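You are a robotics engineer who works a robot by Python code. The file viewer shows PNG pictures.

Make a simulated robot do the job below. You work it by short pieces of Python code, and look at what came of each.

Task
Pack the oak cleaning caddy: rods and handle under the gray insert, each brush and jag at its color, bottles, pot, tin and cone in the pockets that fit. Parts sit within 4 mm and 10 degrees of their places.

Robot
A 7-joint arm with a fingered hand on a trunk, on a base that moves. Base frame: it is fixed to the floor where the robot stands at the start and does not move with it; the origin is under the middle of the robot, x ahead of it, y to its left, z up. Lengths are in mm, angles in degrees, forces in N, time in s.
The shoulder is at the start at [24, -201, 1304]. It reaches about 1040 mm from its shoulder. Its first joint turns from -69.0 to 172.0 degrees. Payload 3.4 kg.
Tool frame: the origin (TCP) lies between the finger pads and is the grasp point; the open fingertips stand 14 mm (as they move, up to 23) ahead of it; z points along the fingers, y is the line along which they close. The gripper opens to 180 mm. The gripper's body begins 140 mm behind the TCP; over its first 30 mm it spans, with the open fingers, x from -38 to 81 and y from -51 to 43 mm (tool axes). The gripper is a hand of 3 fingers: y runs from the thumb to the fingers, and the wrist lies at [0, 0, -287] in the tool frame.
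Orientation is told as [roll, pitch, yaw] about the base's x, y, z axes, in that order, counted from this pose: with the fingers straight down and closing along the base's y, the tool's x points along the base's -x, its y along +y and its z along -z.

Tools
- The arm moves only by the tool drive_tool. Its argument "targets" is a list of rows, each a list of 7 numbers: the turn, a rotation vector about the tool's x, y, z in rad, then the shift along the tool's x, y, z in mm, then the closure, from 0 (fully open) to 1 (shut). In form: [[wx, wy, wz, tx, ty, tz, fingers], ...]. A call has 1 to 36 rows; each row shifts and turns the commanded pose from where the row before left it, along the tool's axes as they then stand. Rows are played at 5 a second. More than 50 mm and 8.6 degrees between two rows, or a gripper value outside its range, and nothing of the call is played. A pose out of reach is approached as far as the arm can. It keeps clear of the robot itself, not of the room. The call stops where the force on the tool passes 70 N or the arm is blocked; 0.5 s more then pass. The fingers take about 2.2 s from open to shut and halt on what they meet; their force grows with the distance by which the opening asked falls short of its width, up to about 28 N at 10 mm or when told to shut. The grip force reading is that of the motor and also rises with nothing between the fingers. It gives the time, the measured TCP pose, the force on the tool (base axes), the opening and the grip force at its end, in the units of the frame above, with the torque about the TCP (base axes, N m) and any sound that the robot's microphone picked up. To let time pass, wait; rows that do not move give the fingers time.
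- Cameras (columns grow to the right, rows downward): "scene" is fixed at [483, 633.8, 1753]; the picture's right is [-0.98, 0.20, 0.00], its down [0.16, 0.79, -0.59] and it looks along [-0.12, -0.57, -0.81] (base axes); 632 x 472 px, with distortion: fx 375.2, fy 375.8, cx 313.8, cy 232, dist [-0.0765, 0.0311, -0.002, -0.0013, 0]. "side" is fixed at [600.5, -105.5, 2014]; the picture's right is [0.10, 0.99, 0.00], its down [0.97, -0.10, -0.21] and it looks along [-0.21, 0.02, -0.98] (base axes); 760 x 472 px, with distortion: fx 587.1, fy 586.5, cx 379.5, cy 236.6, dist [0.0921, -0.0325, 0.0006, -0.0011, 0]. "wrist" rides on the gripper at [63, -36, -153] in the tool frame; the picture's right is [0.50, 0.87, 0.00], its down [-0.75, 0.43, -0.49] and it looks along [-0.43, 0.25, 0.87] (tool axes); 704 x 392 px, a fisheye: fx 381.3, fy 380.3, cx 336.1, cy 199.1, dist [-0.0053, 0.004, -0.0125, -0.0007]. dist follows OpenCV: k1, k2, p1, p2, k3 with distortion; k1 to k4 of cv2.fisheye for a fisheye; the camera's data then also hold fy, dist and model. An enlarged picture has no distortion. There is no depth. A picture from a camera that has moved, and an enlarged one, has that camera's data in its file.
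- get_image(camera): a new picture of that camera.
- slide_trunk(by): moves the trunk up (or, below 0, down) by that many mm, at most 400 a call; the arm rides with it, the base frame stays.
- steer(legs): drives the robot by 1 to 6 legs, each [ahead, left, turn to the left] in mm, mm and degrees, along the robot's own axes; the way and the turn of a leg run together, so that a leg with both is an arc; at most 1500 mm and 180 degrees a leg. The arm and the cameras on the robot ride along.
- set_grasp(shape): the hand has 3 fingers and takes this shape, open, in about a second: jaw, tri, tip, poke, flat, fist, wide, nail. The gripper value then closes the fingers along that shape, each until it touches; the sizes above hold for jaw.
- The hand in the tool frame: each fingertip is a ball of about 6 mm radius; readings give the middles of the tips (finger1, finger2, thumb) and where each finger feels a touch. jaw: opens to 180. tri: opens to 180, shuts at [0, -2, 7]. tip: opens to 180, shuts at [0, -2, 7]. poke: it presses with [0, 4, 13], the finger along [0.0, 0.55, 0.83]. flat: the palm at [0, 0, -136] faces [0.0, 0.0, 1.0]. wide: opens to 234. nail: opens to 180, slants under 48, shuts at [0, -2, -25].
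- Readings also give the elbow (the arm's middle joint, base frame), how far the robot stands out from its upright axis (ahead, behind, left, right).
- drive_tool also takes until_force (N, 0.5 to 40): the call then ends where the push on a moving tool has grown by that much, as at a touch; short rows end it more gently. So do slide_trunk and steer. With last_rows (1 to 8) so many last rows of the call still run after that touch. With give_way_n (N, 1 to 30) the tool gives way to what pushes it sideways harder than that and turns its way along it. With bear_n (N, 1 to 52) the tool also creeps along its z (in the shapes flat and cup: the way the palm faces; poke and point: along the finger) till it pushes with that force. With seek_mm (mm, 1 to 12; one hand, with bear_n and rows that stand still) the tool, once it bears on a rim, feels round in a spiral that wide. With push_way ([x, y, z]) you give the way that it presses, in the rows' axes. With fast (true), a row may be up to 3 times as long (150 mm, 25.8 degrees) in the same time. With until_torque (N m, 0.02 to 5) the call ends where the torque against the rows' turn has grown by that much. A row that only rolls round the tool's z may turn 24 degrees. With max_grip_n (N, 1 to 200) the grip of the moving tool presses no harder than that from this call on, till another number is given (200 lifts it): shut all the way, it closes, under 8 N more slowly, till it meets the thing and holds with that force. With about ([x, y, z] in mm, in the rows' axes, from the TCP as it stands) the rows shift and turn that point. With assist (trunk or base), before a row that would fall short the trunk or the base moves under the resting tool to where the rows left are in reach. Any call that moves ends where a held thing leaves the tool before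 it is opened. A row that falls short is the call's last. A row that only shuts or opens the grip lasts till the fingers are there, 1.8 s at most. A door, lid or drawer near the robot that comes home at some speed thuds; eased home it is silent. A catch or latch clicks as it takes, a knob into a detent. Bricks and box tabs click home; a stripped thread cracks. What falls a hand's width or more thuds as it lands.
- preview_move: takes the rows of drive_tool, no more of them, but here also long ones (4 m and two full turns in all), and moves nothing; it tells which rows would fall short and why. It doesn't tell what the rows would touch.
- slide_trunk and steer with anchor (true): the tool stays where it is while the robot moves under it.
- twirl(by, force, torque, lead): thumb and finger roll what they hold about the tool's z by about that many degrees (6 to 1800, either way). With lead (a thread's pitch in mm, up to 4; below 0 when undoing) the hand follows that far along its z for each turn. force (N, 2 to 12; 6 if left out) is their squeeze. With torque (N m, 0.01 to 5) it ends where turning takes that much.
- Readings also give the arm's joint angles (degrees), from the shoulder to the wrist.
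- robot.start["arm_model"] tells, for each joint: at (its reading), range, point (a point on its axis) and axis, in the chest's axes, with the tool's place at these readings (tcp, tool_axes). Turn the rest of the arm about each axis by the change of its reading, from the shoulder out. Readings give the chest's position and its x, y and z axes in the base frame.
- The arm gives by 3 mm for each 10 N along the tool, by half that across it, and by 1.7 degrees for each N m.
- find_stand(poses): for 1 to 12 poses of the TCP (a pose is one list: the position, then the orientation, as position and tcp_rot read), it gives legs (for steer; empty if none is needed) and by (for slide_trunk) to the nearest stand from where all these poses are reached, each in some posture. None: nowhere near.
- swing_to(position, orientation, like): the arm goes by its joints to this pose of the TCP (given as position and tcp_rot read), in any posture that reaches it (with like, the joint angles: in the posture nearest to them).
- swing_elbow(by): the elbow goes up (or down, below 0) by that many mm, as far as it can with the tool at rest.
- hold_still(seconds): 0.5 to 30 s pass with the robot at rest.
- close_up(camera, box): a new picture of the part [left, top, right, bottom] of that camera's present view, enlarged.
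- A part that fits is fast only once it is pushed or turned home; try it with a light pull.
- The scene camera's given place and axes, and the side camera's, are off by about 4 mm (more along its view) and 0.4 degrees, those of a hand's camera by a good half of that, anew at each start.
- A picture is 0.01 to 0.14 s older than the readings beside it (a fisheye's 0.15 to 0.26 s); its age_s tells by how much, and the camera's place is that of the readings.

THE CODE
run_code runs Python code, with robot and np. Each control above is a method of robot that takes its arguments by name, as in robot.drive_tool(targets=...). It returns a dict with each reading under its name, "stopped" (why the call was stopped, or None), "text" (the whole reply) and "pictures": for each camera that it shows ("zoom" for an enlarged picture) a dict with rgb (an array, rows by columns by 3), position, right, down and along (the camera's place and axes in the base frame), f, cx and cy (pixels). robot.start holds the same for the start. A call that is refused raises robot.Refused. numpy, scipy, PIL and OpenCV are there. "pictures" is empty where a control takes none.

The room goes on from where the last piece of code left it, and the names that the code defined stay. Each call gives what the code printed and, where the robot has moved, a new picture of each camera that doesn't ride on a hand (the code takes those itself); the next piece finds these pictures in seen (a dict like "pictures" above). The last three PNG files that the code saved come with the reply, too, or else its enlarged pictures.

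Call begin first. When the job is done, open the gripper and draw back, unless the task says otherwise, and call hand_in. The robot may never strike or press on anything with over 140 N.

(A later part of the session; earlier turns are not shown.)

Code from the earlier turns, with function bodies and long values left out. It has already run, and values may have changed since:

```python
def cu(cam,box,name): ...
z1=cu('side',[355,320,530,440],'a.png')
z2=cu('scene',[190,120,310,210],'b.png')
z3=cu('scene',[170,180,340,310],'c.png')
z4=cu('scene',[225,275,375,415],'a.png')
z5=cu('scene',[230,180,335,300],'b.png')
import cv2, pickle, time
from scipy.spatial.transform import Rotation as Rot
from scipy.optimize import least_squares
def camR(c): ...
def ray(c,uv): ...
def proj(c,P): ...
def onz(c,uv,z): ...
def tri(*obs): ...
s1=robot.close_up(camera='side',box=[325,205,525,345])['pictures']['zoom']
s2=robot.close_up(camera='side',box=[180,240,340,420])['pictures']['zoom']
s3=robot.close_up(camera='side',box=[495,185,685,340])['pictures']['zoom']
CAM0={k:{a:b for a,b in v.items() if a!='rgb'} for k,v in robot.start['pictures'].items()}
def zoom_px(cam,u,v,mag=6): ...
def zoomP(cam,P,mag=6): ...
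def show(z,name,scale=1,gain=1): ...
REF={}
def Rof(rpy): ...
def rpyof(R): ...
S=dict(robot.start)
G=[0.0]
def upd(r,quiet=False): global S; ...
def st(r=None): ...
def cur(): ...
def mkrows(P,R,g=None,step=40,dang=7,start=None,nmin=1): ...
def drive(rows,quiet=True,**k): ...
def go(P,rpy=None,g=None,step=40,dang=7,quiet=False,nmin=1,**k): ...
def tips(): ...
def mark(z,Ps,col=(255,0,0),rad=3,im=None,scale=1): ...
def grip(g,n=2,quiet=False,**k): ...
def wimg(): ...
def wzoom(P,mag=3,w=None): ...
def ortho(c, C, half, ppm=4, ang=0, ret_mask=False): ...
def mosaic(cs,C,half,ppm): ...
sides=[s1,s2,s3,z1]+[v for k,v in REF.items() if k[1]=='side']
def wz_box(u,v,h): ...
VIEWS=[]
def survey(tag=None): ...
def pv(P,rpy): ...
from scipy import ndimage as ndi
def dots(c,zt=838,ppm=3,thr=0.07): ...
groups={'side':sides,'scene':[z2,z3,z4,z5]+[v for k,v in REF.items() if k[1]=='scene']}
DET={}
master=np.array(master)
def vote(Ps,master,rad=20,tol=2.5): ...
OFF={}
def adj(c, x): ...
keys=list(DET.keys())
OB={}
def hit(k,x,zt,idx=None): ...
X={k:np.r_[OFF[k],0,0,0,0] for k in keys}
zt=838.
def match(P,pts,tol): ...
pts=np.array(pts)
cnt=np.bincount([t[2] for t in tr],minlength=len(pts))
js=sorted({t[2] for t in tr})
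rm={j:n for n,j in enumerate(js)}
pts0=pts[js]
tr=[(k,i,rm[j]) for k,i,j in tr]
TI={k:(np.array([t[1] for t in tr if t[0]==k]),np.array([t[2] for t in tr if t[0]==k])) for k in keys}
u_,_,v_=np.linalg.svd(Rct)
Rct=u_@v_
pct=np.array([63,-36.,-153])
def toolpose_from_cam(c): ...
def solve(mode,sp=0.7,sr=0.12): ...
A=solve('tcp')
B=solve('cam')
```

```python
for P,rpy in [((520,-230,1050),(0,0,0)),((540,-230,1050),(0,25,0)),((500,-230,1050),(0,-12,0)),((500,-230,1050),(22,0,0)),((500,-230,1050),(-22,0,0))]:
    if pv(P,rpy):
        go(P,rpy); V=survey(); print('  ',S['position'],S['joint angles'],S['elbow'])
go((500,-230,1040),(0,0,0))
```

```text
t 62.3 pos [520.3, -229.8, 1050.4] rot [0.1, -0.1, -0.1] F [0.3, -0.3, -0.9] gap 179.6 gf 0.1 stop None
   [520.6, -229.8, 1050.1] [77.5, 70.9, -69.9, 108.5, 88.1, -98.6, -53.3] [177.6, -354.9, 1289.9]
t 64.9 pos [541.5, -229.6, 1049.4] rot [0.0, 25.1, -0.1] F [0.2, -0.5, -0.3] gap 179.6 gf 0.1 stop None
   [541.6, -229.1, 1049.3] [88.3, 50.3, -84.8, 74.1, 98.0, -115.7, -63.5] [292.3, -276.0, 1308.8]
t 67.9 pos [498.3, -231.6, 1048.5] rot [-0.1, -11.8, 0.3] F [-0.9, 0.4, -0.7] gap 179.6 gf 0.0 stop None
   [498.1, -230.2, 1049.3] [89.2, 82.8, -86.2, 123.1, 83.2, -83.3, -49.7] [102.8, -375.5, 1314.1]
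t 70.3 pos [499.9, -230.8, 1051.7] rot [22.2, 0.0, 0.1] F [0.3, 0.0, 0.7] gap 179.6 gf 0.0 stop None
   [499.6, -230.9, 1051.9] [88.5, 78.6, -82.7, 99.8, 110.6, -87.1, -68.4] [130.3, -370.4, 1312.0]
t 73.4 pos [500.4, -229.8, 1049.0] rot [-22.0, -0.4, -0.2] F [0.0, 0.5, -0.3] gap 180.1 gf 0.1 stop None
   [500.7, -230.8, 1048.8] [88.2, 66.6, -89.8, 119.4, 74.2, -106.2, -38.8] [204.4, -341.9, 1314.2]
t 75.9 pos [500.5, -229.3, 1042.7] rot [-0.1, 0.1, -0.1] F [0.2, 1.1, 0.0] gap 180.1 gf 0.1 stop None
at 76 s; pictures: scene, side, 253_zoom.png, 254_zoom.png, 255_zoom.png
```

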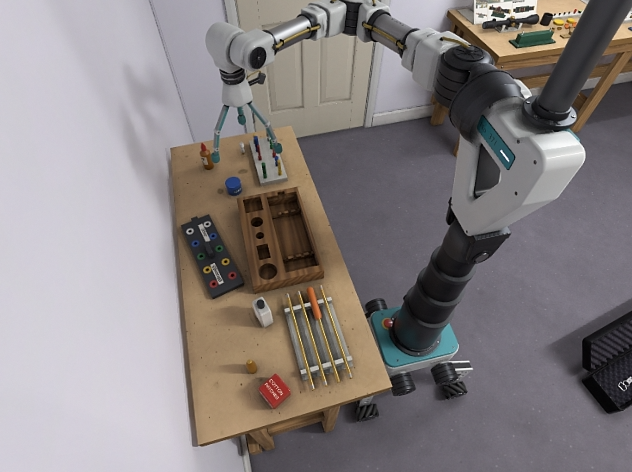

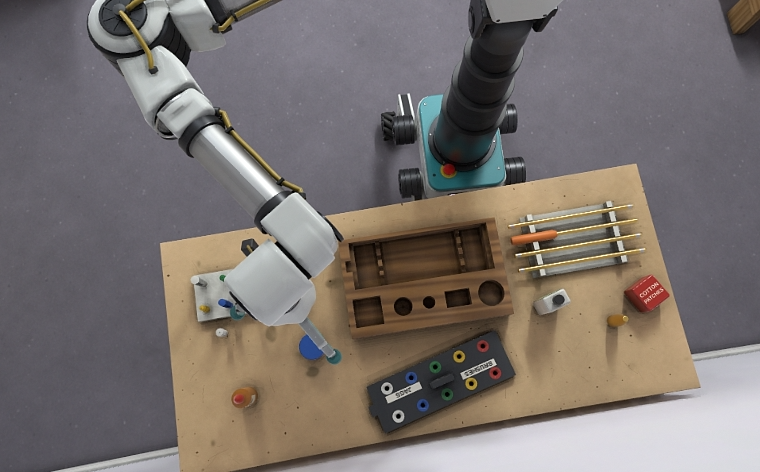

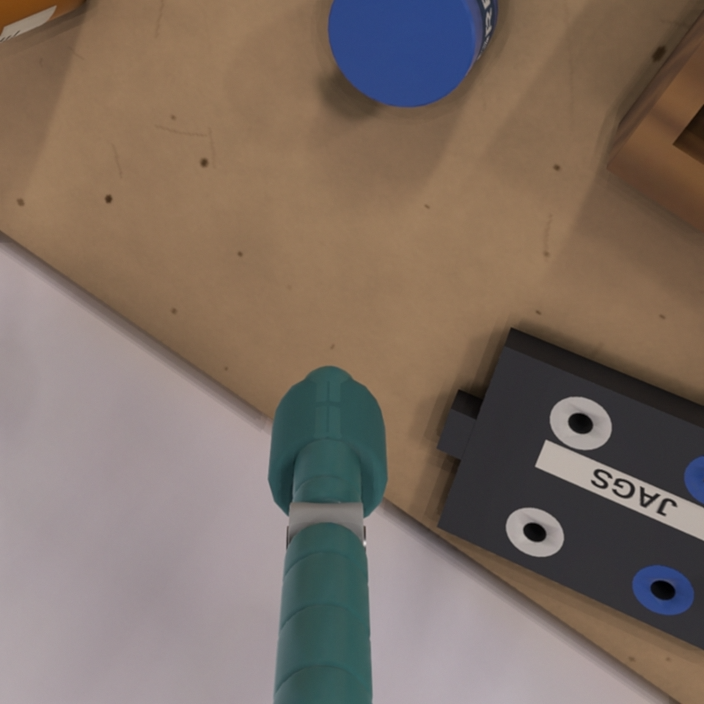

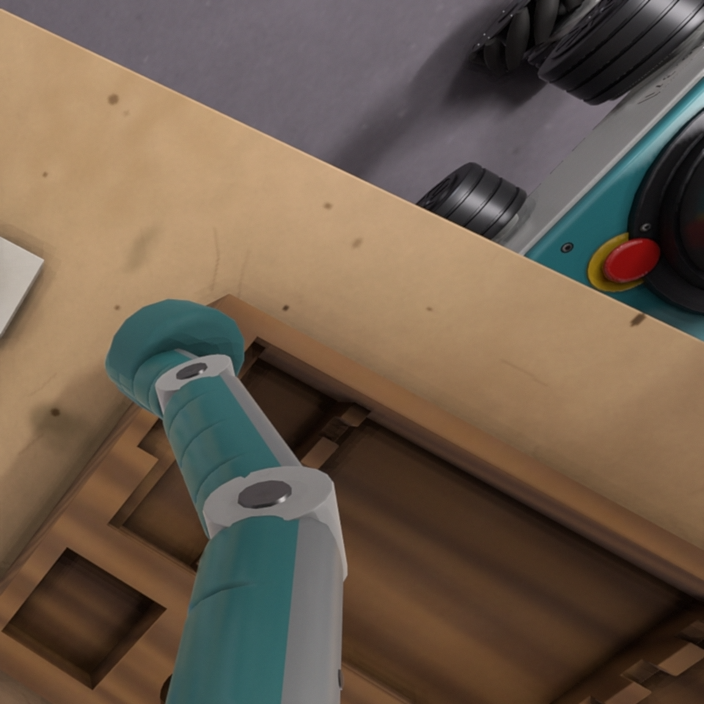

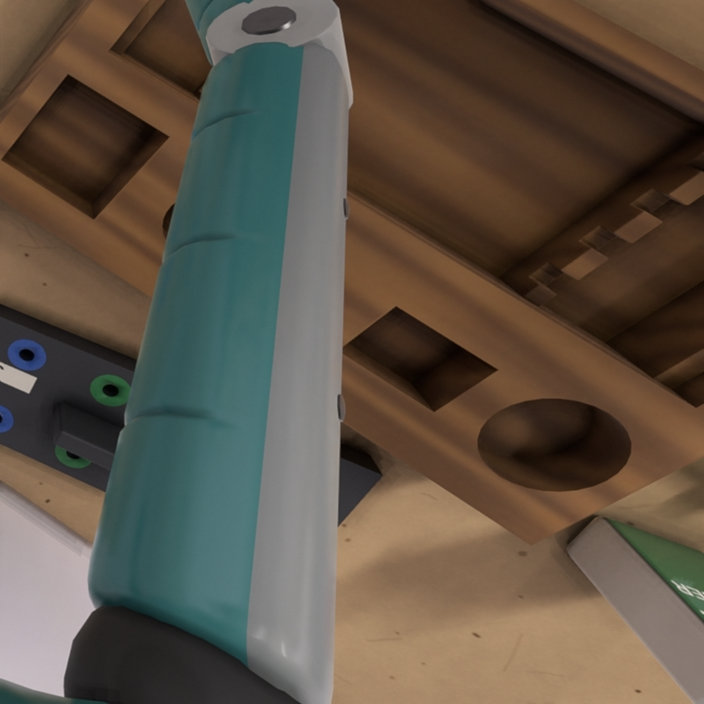

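```python
xs,m,zt,Pm,_=A
for a,k in enumerate(keys): X[k]=xs[a]
pts0=np.c_[Pm,np.full(len(Pm),zt)]
def obs_of(cs,zt):
    det=[(c,*d) for c in cs for d in dots(c,zt=zt,thr=0.06)]
    if not det: return np.array(cs[0]['position'],float),np.zeros((0,3))
    ds=np.array([ray(c,uv)[1] for c,P,uv,s in det]); Ps=np.array([d[1] for d in det]); used=np.zeros(len(Ps),bool); dd=[]
    for i in range(len(Ps)):
        if used[i]: continue
        mm=(np.linalg.norm(Ps-Ps[i],axis=1)<1.5)&~used; used|=mm; v=ds[mm].mean(0); dd.append(v/np.linalg.norm(v))
    return np.array(cs[0]['position'],float),np.array(dd)
for k in range(12,len(VIEWS)):
    groups[k]=VIEWS[k]['zs']; OB[k]=obs_of(groups[k],zt); keys.append(k)
    off,n=vote(hit(k,np.zeros(6),zt),pts0,rad=10,tol=2); X[k]=np.r_[off,0,0,0,0]
    for tol in (4,3,2,1.5,0.8):
        i,j=match(hit(k,X[k],zt),pts0,tol)
        X[k]=least_squares(lambda x:np.r_[((hit(k,x,zt,i)-pts0[j])[:,:2]/0.2).ravel(),x[:3]/5,x[3:]/0.5],X[k],loss='soft_l1').x
    TI[k]=(i,j); print(k,len(i),X[k].round(2).tolist())
def solve2():
    n=len(keys)
    def unpack(v): return v[:6*n].reshape(n,6),v[6*n:6*n+6],v[6*n+6],v[6*n+7:].reshape(-1,2)
    refs={}
    for k in keys:
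        if isinstance(k,str): continue
        V=VIEWS[k]; p1,R1=V['pos'],Rof(V['rpy']); p2,R2=toolpose_from_cam(V['zs'][0])
        refs[k]=(0.62*p1+0.38*p2,Rot.from_matrix([R1,R2]).mean().as_matrix())
    def wres(xs,m):
        out=[];Rm=Rct@Rot.from_rotvec(np.radians(m[3:])).as_matrix().T
        for a,k in enumerate(keys):
            if isinstance(k,str): continue
            c=adj(VIEWS[k]['zs'][0],xs[a]); R=camR(c).T@Rm; p=c['position']-R@(pct+m[:3]); p0,Rr=refs[k]
            out.append(np.r_[p-p0,np.degrees(Rot.from_matrix(R@Rr.T).as_rotvec())])
        return np.array(out)
    def f(v):
        xs,m,z,P=unpack(v); r=[]
        for a,k in enumerate(keys):
            i,j=TI[k]; r.append(((hit(k,xs[a],z,i)[:,:2]-P[j])/0.12).ravel())
            if isinstance(k,str): r.append(xs[a]/np.array([5,5,5,.5,.5,.5]))
        r.append((wres(xs,m)/np.array([.45]*3+[.06]*3)).ravel()); r.append(m/np.array([2.5]*3+[.3]*3))
        return np.concatenate(r)
    v0=np.r_[np.concatenate([X[k] for k in keys]),m,zt,pts0[:,:2].ravel()]
    s=least_squares(f,v0,loss='soft_l1',f_scale=2,x_scale='jac',max_nfev=30); xs,mm,z,P=unpack(s.x); wr=wres(xs,mm)
    cov=np.linalg.inv(s.jac.T@s.jac); print('sd',np.sqrt(np.diag(cov))[6*n:6*n+7].round(2).tolist())
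    print('cost',s.cost,'mount',mm.round(2).tolist(),'zt',z); print(' resid std',wr.std(0).round(2).tolist()); print(' side',xs[0].round(2).tolist(),'scene',xs[1].round(2).tolist())
    return xs,mm,z,P,wr
xs,MNT,ZT,Pm,wr=solve2()
for a,k in enumerate(keys): X[k]=xs[a]
MAP=np.c_[Pm,np.full(len(Pm),ZT)]
```

```text
12 43 [-0.38, 1.9, 0.94, -0.01, -0.09, 0.01]
13 49 [0.43, 2.55, -0.74, -0.03, -0.02, 0.02]
14 43 [-1.42, 1.84, 0.89, 0.04, -0.07, -0.14]
15 48 [0.38, 0.38, 1.21, 0.07, -0.13, 0.04]
16 44 [-1.08, 1.38, -0.68, 0.08, -0.02, 0.1]
sd [0.17, 0.16, 0.68, 0.02, 0.02, 0.04, 0.69]
cost 155.74906516384402 mount [0.89, 1.85, -2.42, -0.03, -0.08, -0.04] zt 849.2177539824688
 resid std [0.36, 0.41, 0.47, 0.03, 0.04, 0.05]
 side [0.54, -4.22, -1.02, 0.14, -0.1, -0.13] scene [2.9, -2.96, -1.58, -0.31, 0.16, -0.7]
at 76 s; pictures: none, as the robot has not moved
```

```python
RM=Rct@Rot.from_rotvec(np.radians(MNT[3:])).as_matrix().T; PM=pct+MNT[:3]
def cs_(c): return adj(c,X['side'])
def cc_(c): return adj(c,X['scene'])
CAM0['side']=cs_(CAM0['side']);CAM0['scene']=cc_(CAM0['scene'])
def zP(cam,P,mag=6):
    z=zoomP(cam,P,mag); return adj(z,X[cam])
S1,S2,S3,Z1=map(cs_,(s1,s2,s3,z1)); Z2,Z3,Z4,Z5=map(cc_,(z2,z3,z4,z5))
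RF={k:adj(v,X[k[1]]) for k,v in REF.items()}
WV=[[adj(z,X[k]) for z in V['zs']] for k,V in enumerate(VIEWS)]
for a,b in [((87,120),(375,27)),((615,41),(480,355)),((679,367),(202,418)),((133,452),(135,72))]:
    print(tri((S1,a),(Z5,b)))
print('block',tri((S2,(492,45)),(Z2,(514,305))),tri((S2,(510,164)),(Z2,(375,333))))
print('grease top',tri((S2,(516,281)),(Z2,(230,327))))
print('oil top',tri((S2,(322,417)),(Z2,(66,123))))
print('white brush top',tri((S2,(209,104)),(Z2,(410,37))))
print('white jag top',tri((S2,(273,243)),(Z2,(271,117))))
print('cone top',tri((S3,(487,405)),(Z4,(148,288))))
print('cap top',tri((S3,(291,348)),(Z4,(186,91))))
print('tin top',tri((S3,(565,273)),(Z4,(285,385))))
print('rod ends',tri((S3,(139,127)),(Z4,(384,35))),tri((S3,(511,65)),(Z4,(486,345))))
print('insert',tri((Z1,(160,272)),(Z3,(146,160))),tri((Z1,(588,209)),(Z3,(167,375))))
def omos(cs,C,half,ppm=4,ang=0):
    if isinstance(cs,dict): cs=[cs]
    out=None
    for c in sorted(cs,key=lambda c:c['f']):
        im,m=ortho(c,C,half,ppm,ang,ret_mask=True)
        if out is None: out=np.zeros_like(im)
        out[m]=im[m]
    return out
def grid(im,ppm,step=10,gain=1.4,lab=True,col=(0,255,255),off=(0,0),full=False):
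    im=(255*(im/255.)**(1/gain)).astype(np.uint8).copy(); H,W=im.shape[:2]; ci,cj=H//2,W//2
    us=[u for u in range(-500,501,step) if 0<=ci+u*ppm<H]; vs=[v for v in range(-500,501,step) if 0<=cj+v*ppm<W]
    for u in us:
        for v in vs:
            i,j=int(round(ci+u*ppm)),int(round(cj+v*ppm)); 
            if u==0 and v==0: cv2.drawMarker(im,(j,i),(255,0,255),cv2.MARKER_CROSS,11,1)
            else: im[max(i-1,0):i+1,max(j-1,0):j+1]=col
    if lab:
        k=1 if step*ppm>=38 else 2
        for u in us:
            if u%(step*k)==0: cv2.putText(im,str(int(u+off[0])),(0,int(ci+u*ppm)+4),0,0.38,(255,255,0))
        for v in vs:
            if v%(step*k)==0: cv2.putText(im,str(int(v+off[1])),(int(cj+v*ppm)-10,10),0,0.38,(255,255,0))
    return im
SIDE=[S1,S2,S3,Z1]+[v for k,v in RF.items() if k[1]=='side']; SCENE=[Z2,Z3,Z4,Z5]+[v for k,v in RF.items() if k[1]=='scene']
```

```text
(array([ 366.2, -162.9,  892.3]), array([0.3, 0.3]))
(array([352.2, 146.2, 892.2]), array([0.1, 0.1]))
(array([541.5, 154.5, 892.1]), array([0.8, 0.8]))
(array([ 556.5, -154.7,  893. ]), array([0.3, 0.3]))
block (array([ 386.5, -235.3,  864.1]), array([0.1, 0.1])) (array([ 476. , -229.2,  864.3]), array([0.8, 0.8]))
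grease top (array([ 561.9, -229.3,  888.4]), array([0.9, 0.9]))
oil top (array([ 639. , -356.1,  955.1]), array([0.2, 0.2]))
white brush top (array([ 419.2, -429.3,  927.5]), array([0.2, 0.2]))
white jag top (array([ 518.1, -395.2,  905.7]), array([0.9, 0.9]))
cone top (array([571.8, 350.8, 910.3]), array([0., 0.]))
cap top (array([526.8, 227.9, 941.6]), array([0.2, 0.2]))
tin top (array([493.5, 425.5, 886.4]), array([1.2, 1.2]))
rod ends (array([368.7, 176.3, 868.8]), array([0.4, 0.4])) (array([353.3, 425.2, 870.8]), array([0.5, 0.5]))
insert (array([653.7, -98.3, 862.5]), array([0.4, 0.4])) (array([646.9, 108.5, 863.7]), array([0.2, 0.2]))
at 76 s; pictures: none, as the robot has not moved
```

```python
CC=np.array([454.1,-4.2,892.3]); CA=2.69
def cad(u,v,z=892.3):
    a=np.radians(CA); return np.array([CC[0]+u*np.cos(a)-v*np.sin(a),CC[1]+u*np.sin(a)+v*np.cos(a),z])
def uncad(P):
    a=np.radians(CA); d=np.array(P)-CC; return np.array([d[0]*np.cos(a)+d[1]*np.sin(a),-d[0]*np.sin(a)+d[1]*np.cos(a),P[2]])
show(grid(omos(SIDE,CC,(100,160),5,CA),5),'a.png')
show(grid(omos(SCENE,CC,(100,160),5,CA),5),'b.png')
show(grid(omos(WV[0],CC,(100,160),5,CA),5),'c.png')
```

```text
at 76 s; pictures: a.png, b.png, c.png
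```

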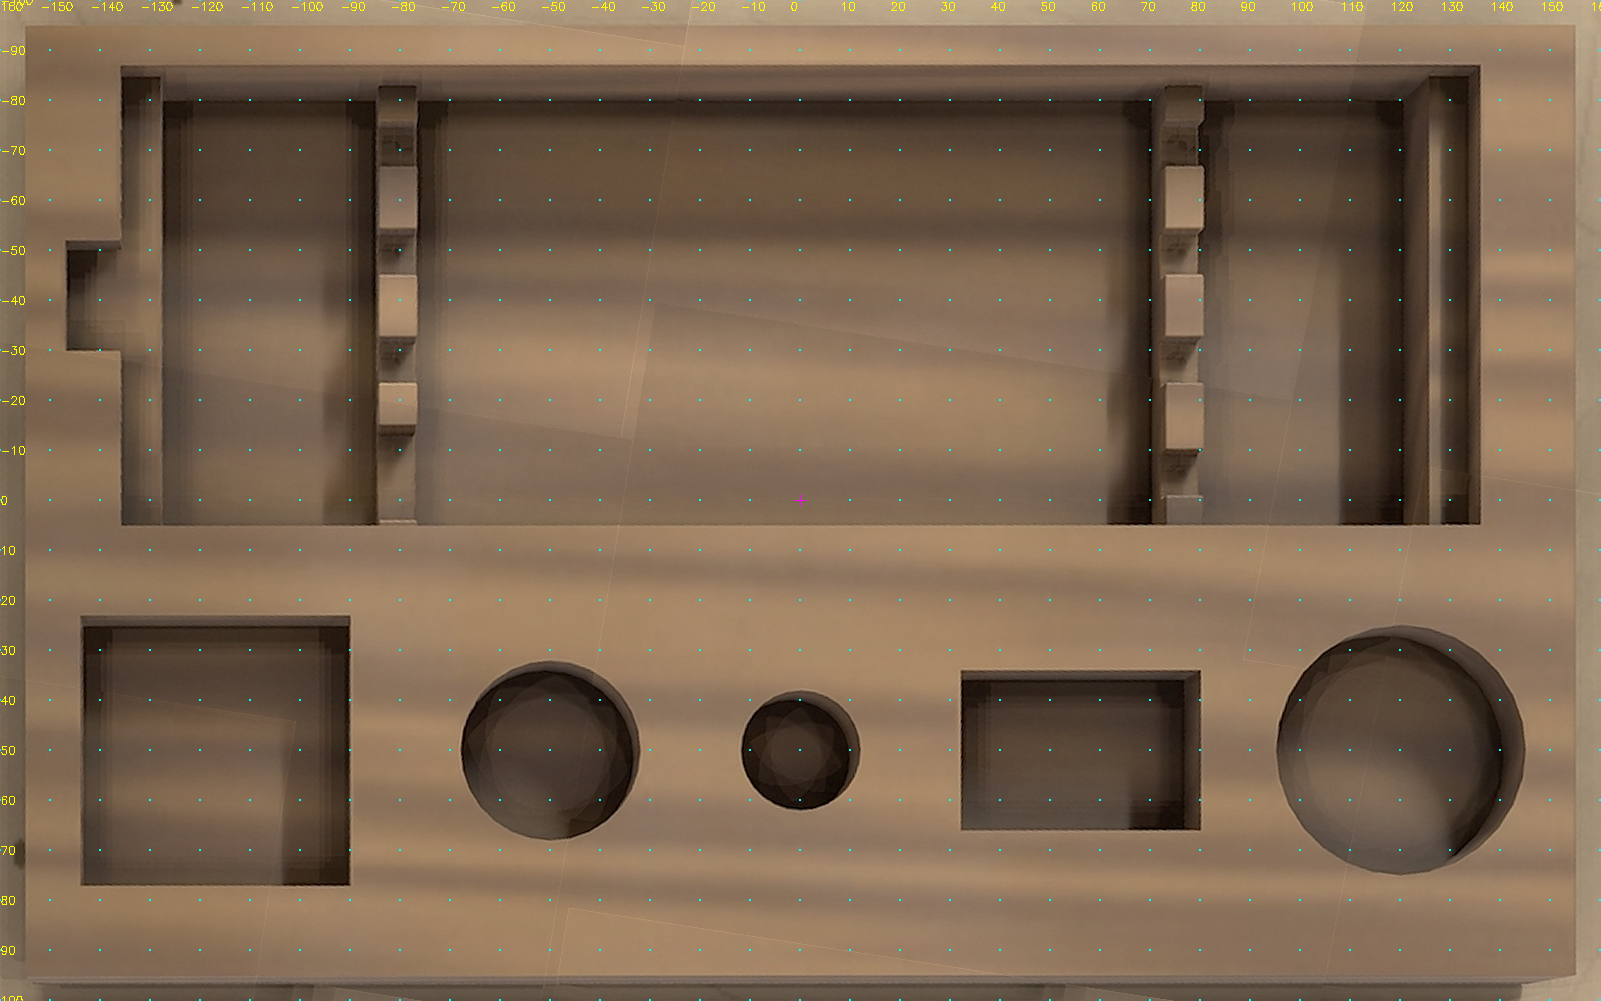

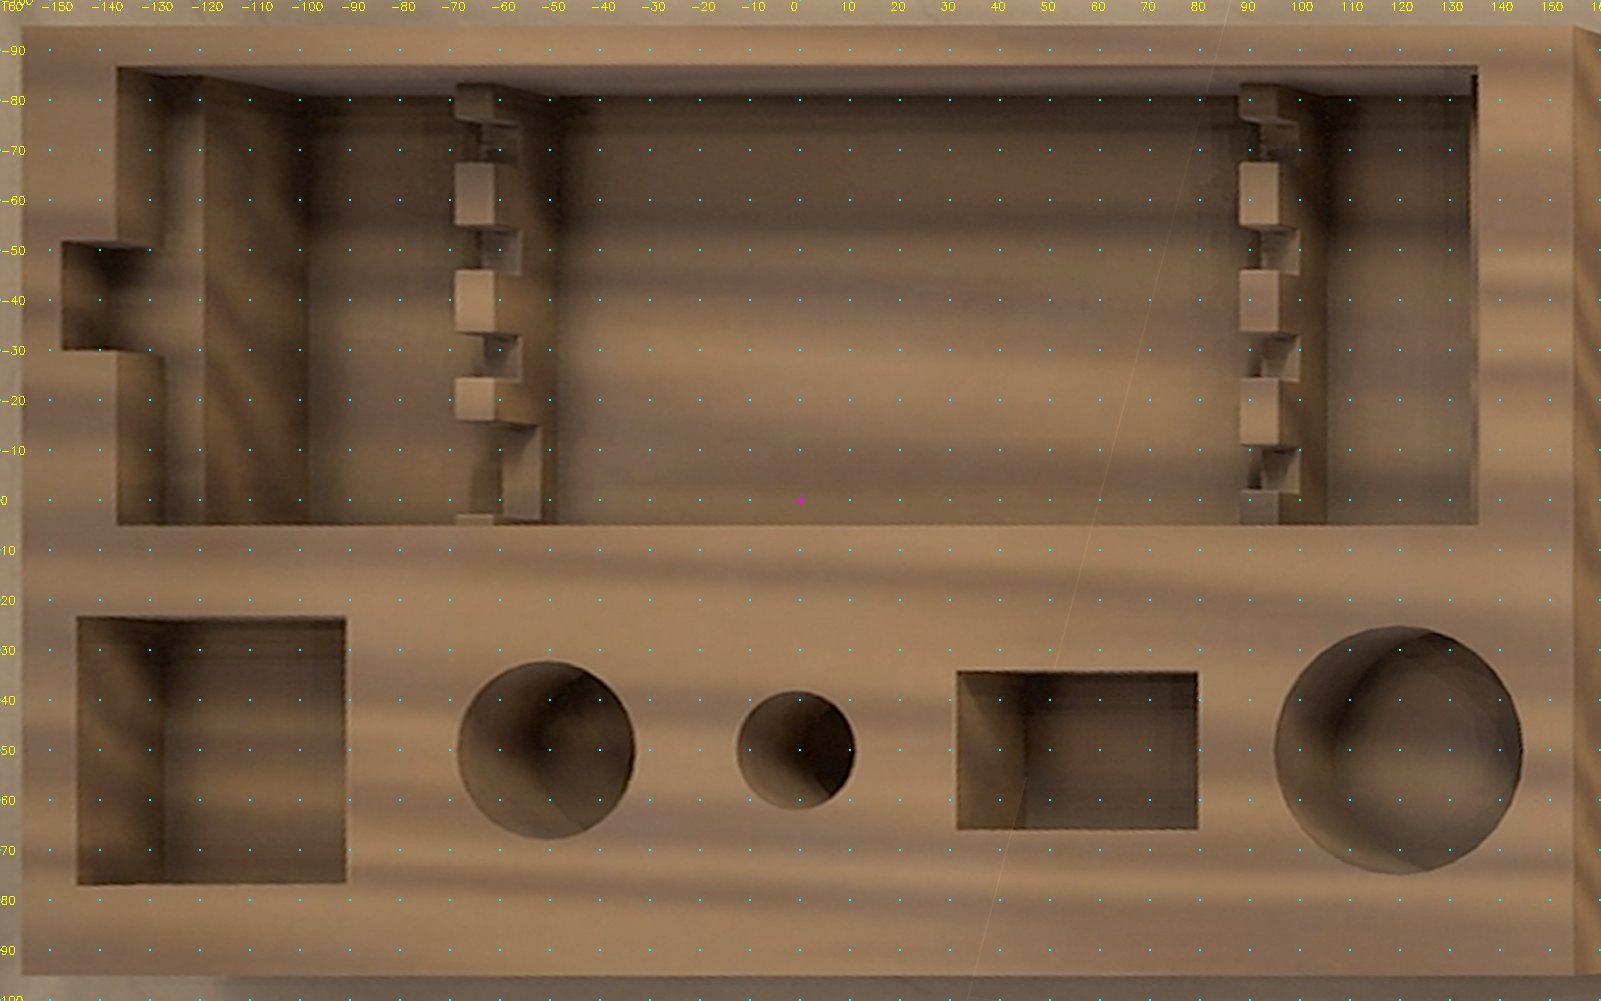

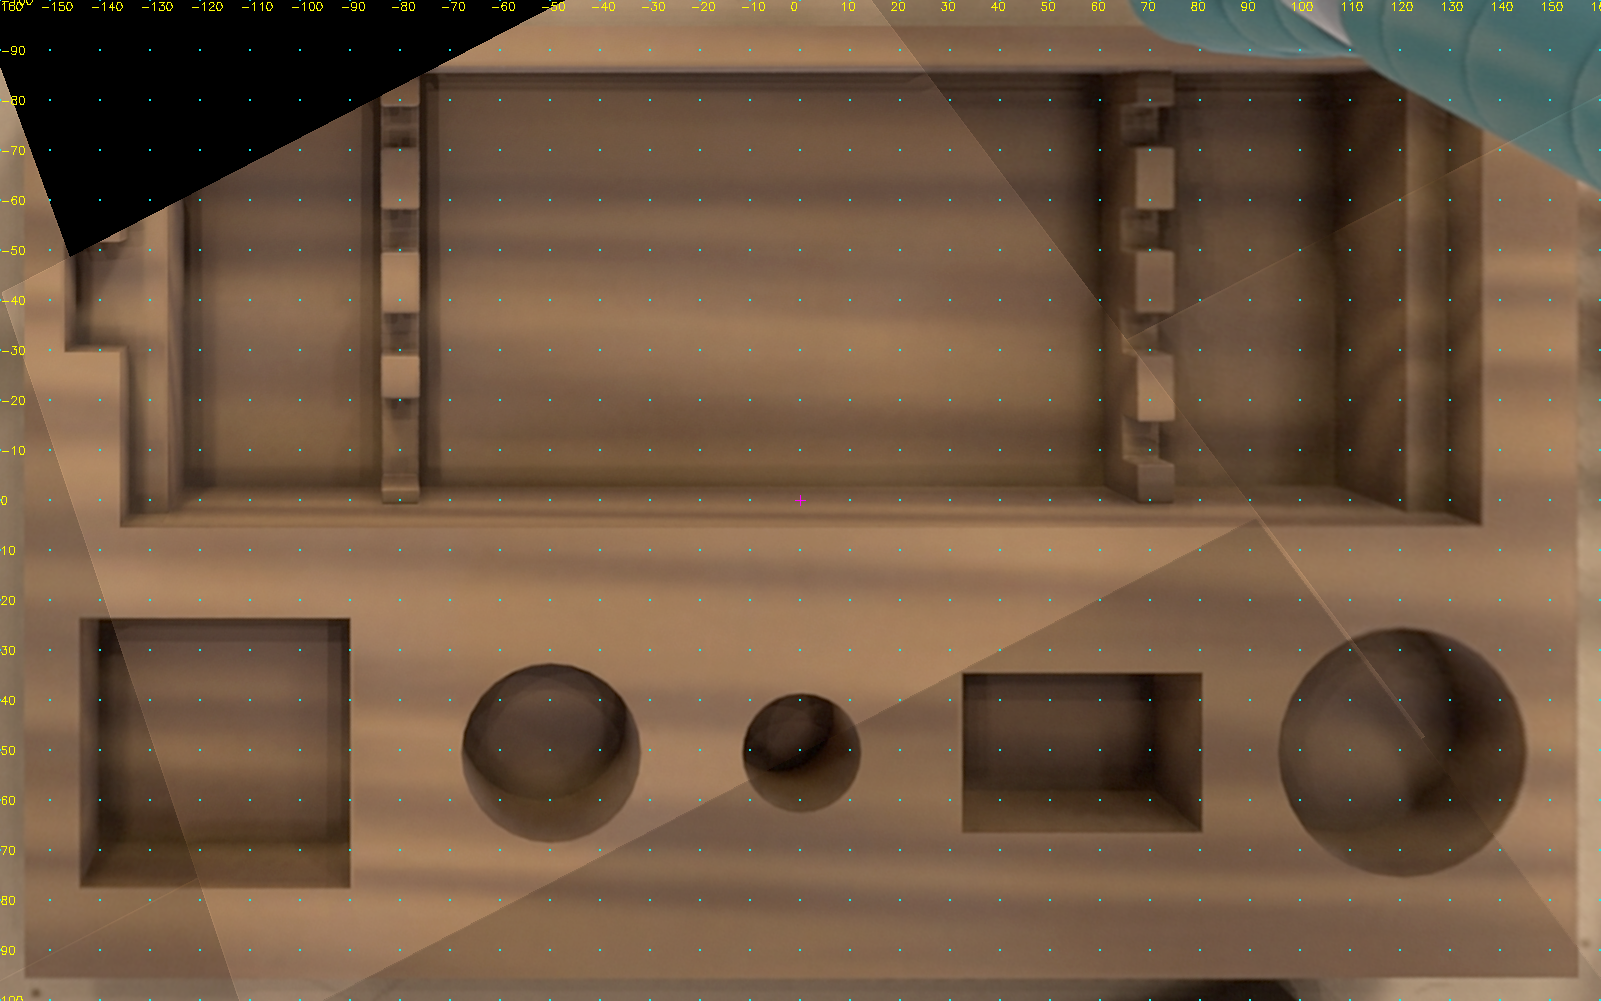

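```python
CC[2]=893.2
a=grid(omos(SIDE,cad(-41,-80,873.9),(50,25),8,CA),8,5); b=grid(omos(SIDE,cad(-41,80,873.9),(50,25),8,CA),8,5)
c_=grid(omos(WV[0],cad(-41,-80,873.9),(50,25),8,CA),8,5); d_=grid(omos(WV[0],cad(-41,80,873.9),(50,25),8,CA),8,5)
show(np.hstack([a,b,c_,d_]),'a.png')
RC=np.array([406.,303,870.2]); RA=3.5
show(grid(omos(SIDE,RC,(70,135),6,RA),6,gain=1.0),'b.png')
show(grid(omos(WV[6],RC,(70,135),6,RA),6,gain=1.0),'c.png')
```

```text
at 76 s; pictures: a.png, b.png, c.png
```

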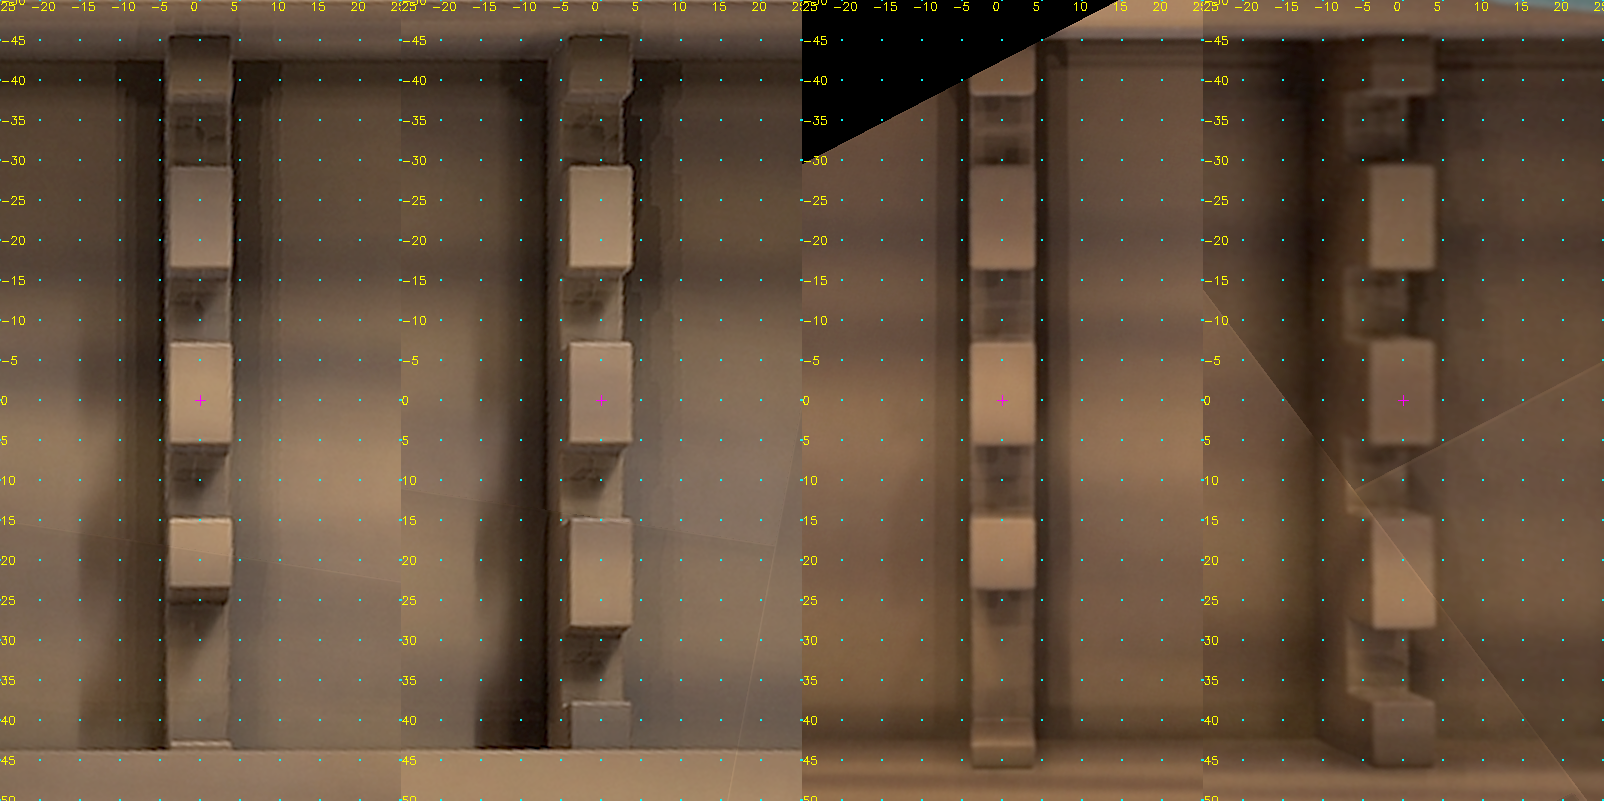

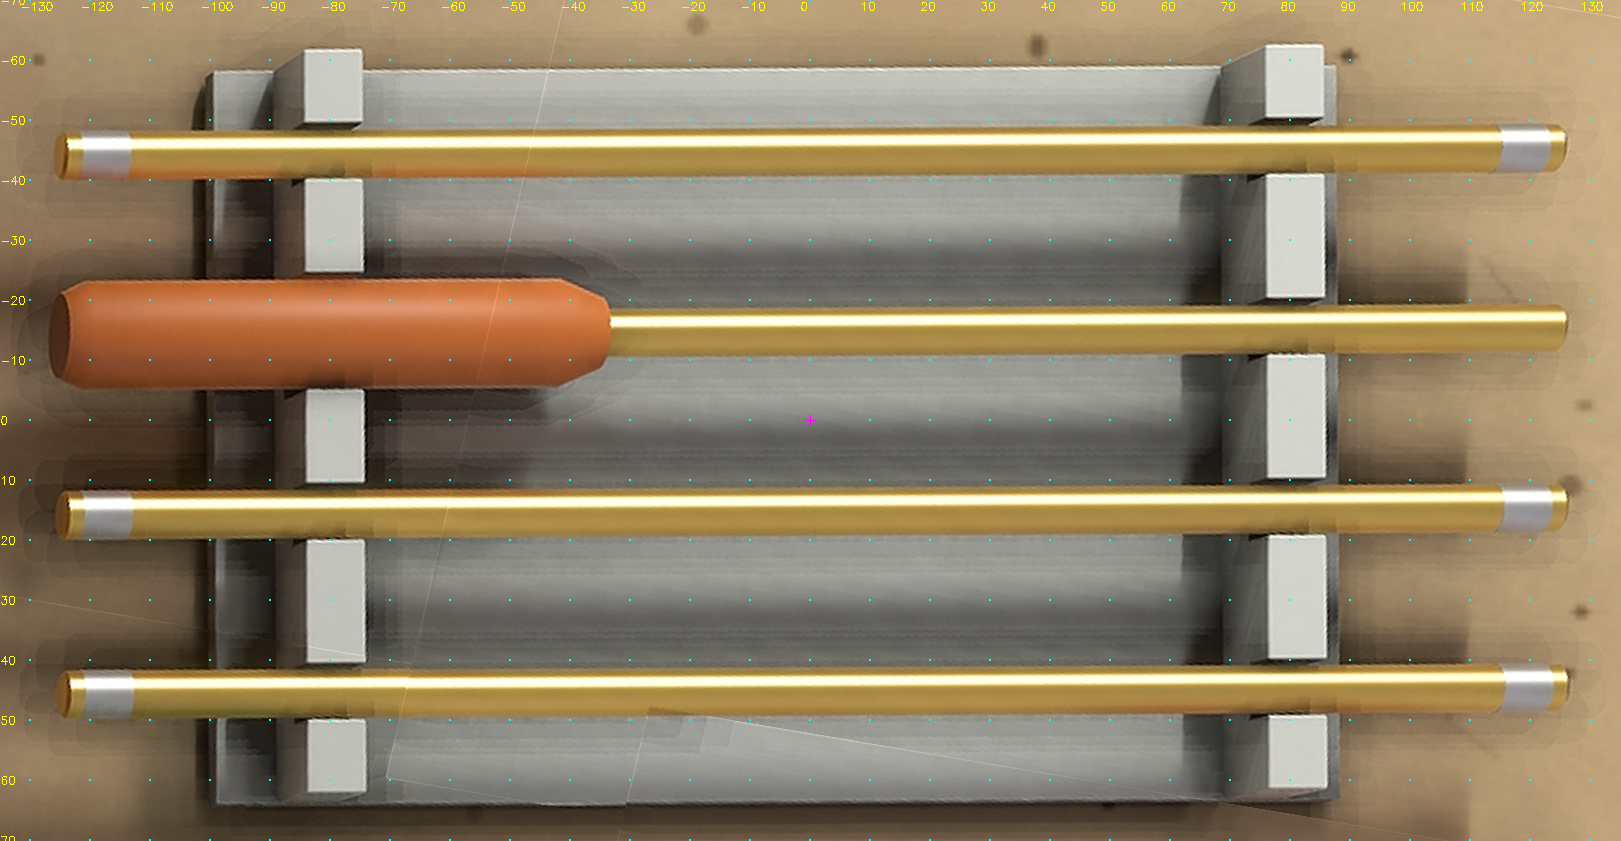

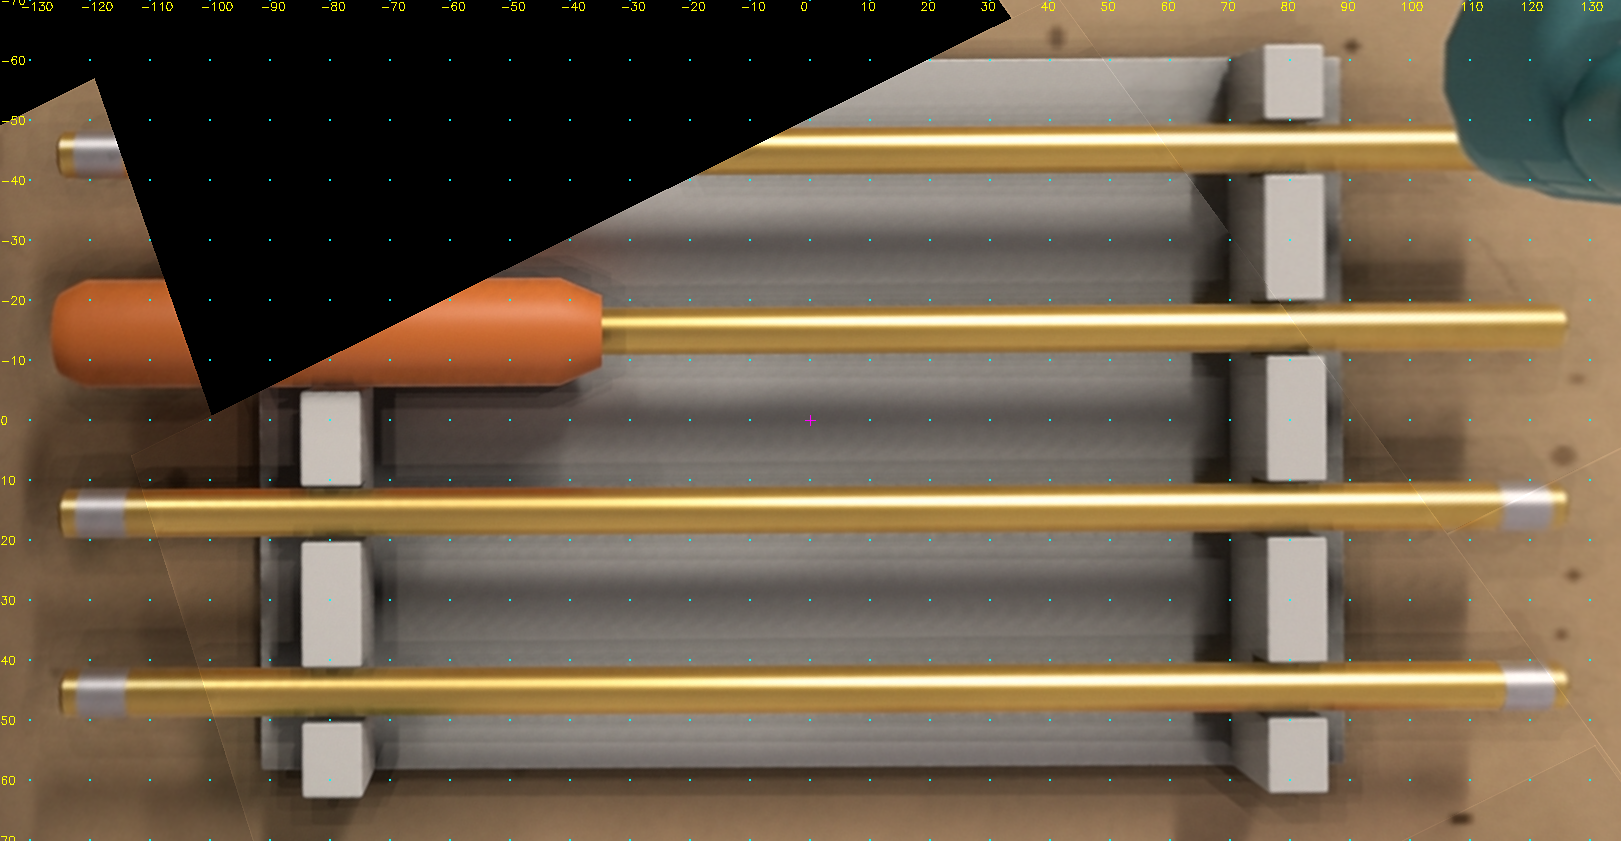

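```python
def pview(c,O,e1,e2,r1,r2,ppm):
    # picture on a plane: columns along e1, rows along e2
    a=np.arange(r1[0]*ppm,r1[1]*ppm+1)/ppm; b=np.arange(r2[0]*ppm,r2[1]*ppm+1)/ppm
    Aa,Bb=np.meshgrid(a,b); P=np.array(O,float)+Aa[...,None]*np.array(e1)+Bb[...,None]*np.array(e2)
    uv=proj(c,P.reshape(-1,3)).reshape(*Aa.shape,2).astype(np.float32)
    return cv2.remap(c['rgb'],uv[...,0],uv[...,1],cv2.INTER_CUBIC)
def pgrid(im,r1,r2,ppm,step=10,gain=1.3):
    im=(255*(im/255.)**(1/gain)).astype(np.uint8).copy()
    for a in range(int(np.ceil(r1[0]/step))*step,int(r1[1])+1,step):
        for b in range(int(np.ceil(r2[0]/step))*step,int(r2[1])+1,step):
            j,i=int(round((a-r1[0])*ppm)),int(round((b-r2[0])*ppm)); im[max(i-1,0):i+1,max(j-1,0):j+1]=(255,255,0)
        cv2.putText(im,str(a),(int((a-r1[0])*ppm)-8,10),0,0.35,(255,255,0))
    for b in range(int(np.ceil(r2[0]/step))*step,int(r2[1])+1,step): cv2.putText(im,str(b),(0,int((b-r2[0])*ppm)+4),0,0.35,(255,255,0))
    return im
def toolcam(z):
    d=dict(z); d['position']=PM.copy(); d['right'],d['down'],d['along']=RM; return d
def fingerview(ang=30,off=0,ppm=6):
    z=toolcam(robot.close_up(camera='wrist',box=[130,40,560,392])['pictures']['zoom'])
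    e=np.array([np.cos(np.radians(ang)),np.sin(np.radians(ang)),0]); n=np.array([e[1],-e[0],0]); n=n*np.sign(n@PM)
    r1,r2=(-15,70),(-70,30); im=pgrid(pview(z,n*off,e,[0,0,1],r1,r2,ppm),r1,r2,ppm)
    k={30:0,150:1,-90:2}[ang]; t=np.array(S['fingertips'][k]); cv2.circle(im,(int((t@e-r1[0])*ppm),int((t[2]-r2[0])*ppm)),6*ppm,(255,0,0),1)
    return im
ims=[]
for sh in('jaw','tip','nail'):
    if sh!='jaw': upd(robot.set_grasp(shape=sh),True)
    grip(0.92,4); ims.append(fingerview(30,0))
show(np.hstack(ims),'a.png')
upd(robot.set_grasp(shape='jaw'),True); G[0]=0
```

```text
t 79.3 pos [500.2, -229.4, 1042.6] rot [-0.2, 0.1, -0.1] F [-0.7, 0.1, 0.1] gap 14.8 gf 0.0 stop None
  tips [[10.7, 7.2, 7.2], [-11.0, 6.7, 7.2], [0.6, -13.9, 7.3]]
t 83.4 pos [500.2, -229.4, 1042.6] rot [-0.2, 0.1, -0.1] F [0.0, -0.5, 0.0] gap 13.6 gf 0.0 stop None
  tips [[11.8, 5.2, 6.7], [-11.9, 6.1, 7.0], [-0.3, -14.2, 7.0]]
t 87.9 pos [500.2, -229.4, 1042.6] rot [-0.2, 0.1, -0.1] F [0.0, 0.1, 1.1] gap 14.6 gf 0.0 stop None
  tips [[10.9, 6.7, -25.3], [-11.1, 7.0, -24.4], [0.3, -13.5, -24.9]]
at 89 s; pictures: scene, side, a.png
```

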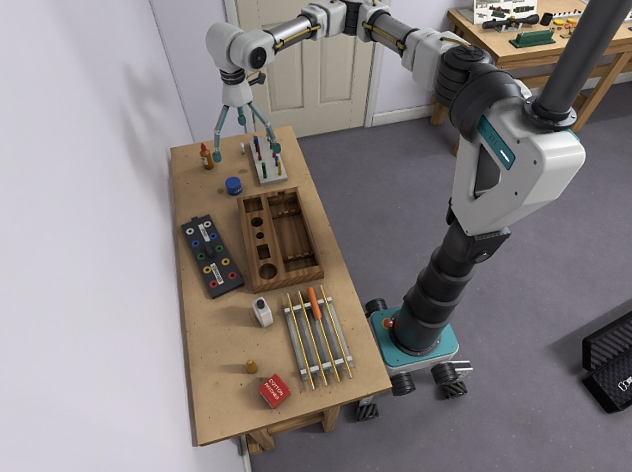

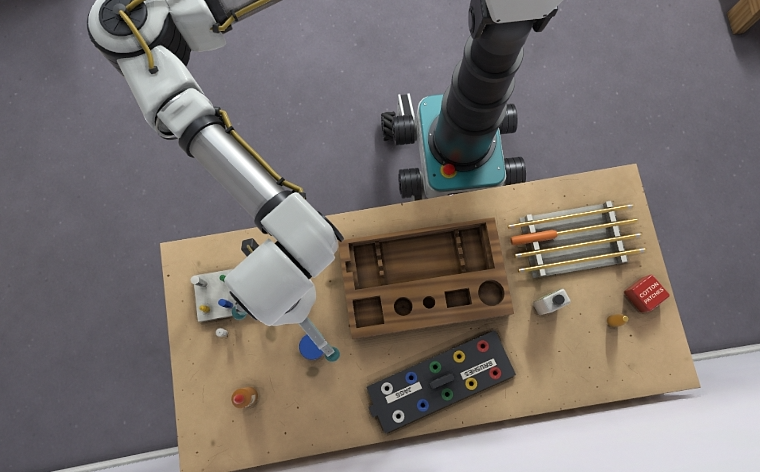

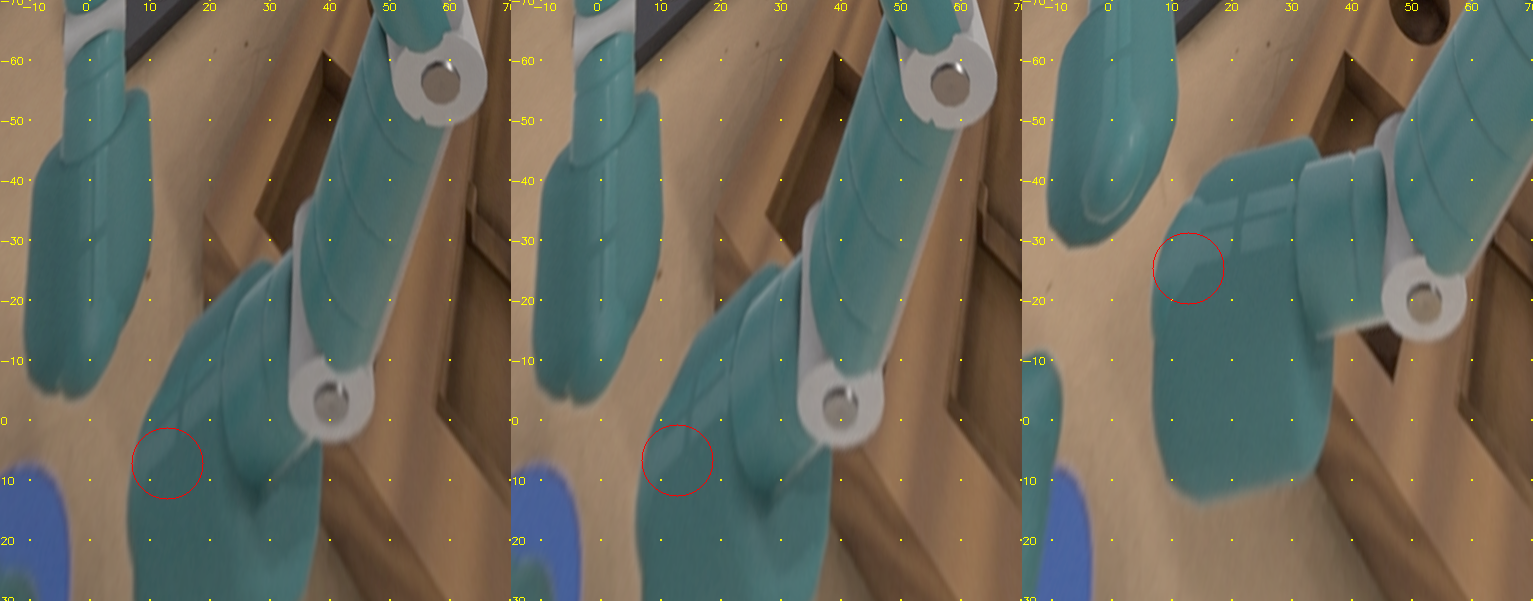

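```python
EST=[*cur()]
def rd():
    return np.array(S['position'],float),Rof(S['tcp_rot'])
def camfrom(z,p,R):
    d=dict(z); d['position']=p+R@PM; d['right'],d['down'],d['along']=RM@R.T; return d
LAST={}
def loc(settle=0.5,quiet=False,boxes=None):
    if settle: upd(robot.hold_still(seconds=settle),True)
    zs=[wz_box(u,v,h) for u,v,h in (boxes or [(u,v,110) for u in (130,340,560) for v in (110,282)])]
    p1,R1=rd(); p2,R2=toolpose_from_cam(zs[0]); p=0.62*p1+0.38*p2; R=Rot.from_matrix([R1,R2]).mean().as_matrix()
    o,ds=obs_of([camfrom(z,p,R) for z in zs],ZT); n=0; x=np.zeros(6); rms=0
    def h_(x,i=None):
        Rr=Rot.from_rotvec(np.radians(x[3:])); d=Rr.apply(ds if i is None else ds[i]); oo=p+x[:3]+Rr.apply(o-p); return oo+d*((ZT-oo[2])/d[:,2])[:,None]
    if len(ds):
        for tol in (2.2,1.2,0.7):
            i,j=match(h_(x),MAP,tol); n=len(i)
            if n==0: break
            x=least_squares(lambda x:np.r_[((h_(x,i)-MAP[j])[:,:2]/0.15).ravel(),x[:3]/0.5,x[3:]/0.07],x,loss='soft_l1',f_scale=2).x
            rms=np.sqrt((((h_(x,i)-MAP[j])[:,:2])**2).sum(1).mean())
    p=p+x[:3]; R=Rot.from_rotvec(np.radians(x[3:])).as_matrix()@R; EST[:]=[p,R]
    LAST['zs']=[camfrom(z,p,R) for z in zs]
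    if not quiet: print('loc',p.round(2).tolist(),rpyof(R).round(2).tolist(),'dots',n,'rms %.2f'%rms,'corr',x[:3].round(2).tolist())
    return p,R
def mv(P,rpy=None,g=None,step=40,dang=7,nmin=1,quiet=True,**k):
    R=EST[1] if rpy is None else (np.array(rpy) if np.ndim(rpy)==2 else Rof(rpy)); P=np.array(P,float)
    rows=mkrows(P,R,g,step,dang,start=tuple(EST),nmin=nmin)
    while rows:
        r=drive(rows[:36],**k); rows=rows[36:]
        if r['stopped']: break
    p,Rr=rd()
    if r['stopped'] or np.linalg.norm(p-P)>3: EST[:]=[p,Rr]
    else: EST[:]=[P,R]
    if not quiet: st(r)
    return r
def rel(d,**k): return mv(EST[0]+np.array(d,float),**k)
def goto(P,rpy=None,tol=0.35,n=3,**k):
    R=EST[1] if rpy is None else (np.array(rpy) if np.ndim(rpy)==2 else Rof(rpy))
    mv(P,R,**k)
    for i in range(n):
        p,Rr=loc(quiet=True); e=np.linalg.norm(p-P); ea=np.degrees(Rot.from_matrix(Rr.T@R).magnitude())
        if (e<tol and ea<0.15) or i==n-1: break
        mv(P,R,nmin=2)
    print('at',p.round(2).tolist(),rpyof(Rr).round(2).tolist(),'err %.2f mm %.2f deg'%(e,ea),'tries',i+1)
def wlook(P,h=60):
    c=camfrom(CAM0['wrist'],*EST); u,v=proj(c,P)[0]; u=np.clip(u,h,704-h); v=np.clip(v,h,392-h)
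    return camfrom(wz_box(u,v,h),*EST)
def gapg(gap): return float(np.clip(1-gap/180,0,1))
grip(gapg(16),4,True); loc()
mv((665,-225,1000),(0,0,0)); loc()
mv((665,-225,890)); loc()
r=rel((0,0,-35),step=2,until_force=2.5,quiet=False); print(r['text']); loc()
z=zP('scene',EST[0],6); show(z,'a.png',1.5)
rel((0,0,40),step=20); loc()
```

```text
loc [500.26, -229.51, 1041.73] [-0.16, 0.05, -0.13] dots 51 rms 0.04 corr [-0.14, -0.19, -0.82]
loc [666.66, -223.75, 997.59] [-0.02, 0.2, -0.06] dots 44 rms 0.10 corr [0.86, 0.36, -0.01]
loc [664.25, -223.89, 891.41] [-0.03, 0.13, -0.09] dots 26 rms 0.04 corr [0.89, 0.79, 0.64]
STOPPED stopped in row 16: the force on the tool changed by as much as was asked; the commanded pose now lies on the row's line, as far along as the tool got
t 100.1 pos [663.0, -224.2, 864.7] rot [-0.1, 0.2, -0.1] F [-0.5, -0.6, 1.9] gap 16.0 gf 0.1 stop stopped in row 16: the force on the tool changed by as much as was asked; the commanded pose now lies on the row's line, as far along as the tool got
t: 100.1
position: [663.0, -224.2, 864.7]
tcp_rot: [-0.1, 0.2, -0.1]
force: [-0.5, -0.6, 1.9]
torque: [0.03, 0.04, 0.02]
finger_gap: 16.0
grip_force: 0.1
shape: jaw
fingertips: [[12.6, 6.7, 7.0], [-12.4, 6.4, 6.8], [-0.6, -14.5, 7.4]]
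touch: [[12.1, 8.1, 14.6], [-12.8, 5.6, 15.1], -]
joint angles: [76.0, 46.6, -88.1, 68.1, 83.5, -78.3, -67.9]
elbow: [302.9, -258.3, 1233.2]
joints allow a turn about the tool's z of: [240.0, -100.0]
trunk travel left (down, up): [-411.0, 132.0]
robot x, y, heading: [-2.6, 201.1, 0.1]
stands out: [725.0, 270.0, 266.0, 534.0]
chest position: [7.3, 193.8, 1304.5]
chest axes: [[0.9999, 0.0002, -0.015], [-0.0001, 1.0, 0.005], [0.015, -0.005, 0.9999]]
stopped in row 16: the force on the tool changed by as much as was asked; the commanded pose now lies on the row's line, as far along as the tool got
loc [663.41, -224.38, 864.67] [-0.02, 0.14, -0.08] dots 16 rms 0.04 corr [0.31, -0.14, 0.3]
loc [664.02, -225.24, 904.55] [-0.02, 0.12, -0.1] dots 28 rms 0.05 corr [-0.08, 0.41, 1.31]
at 102 s; pictures: scene, side, a.png
```

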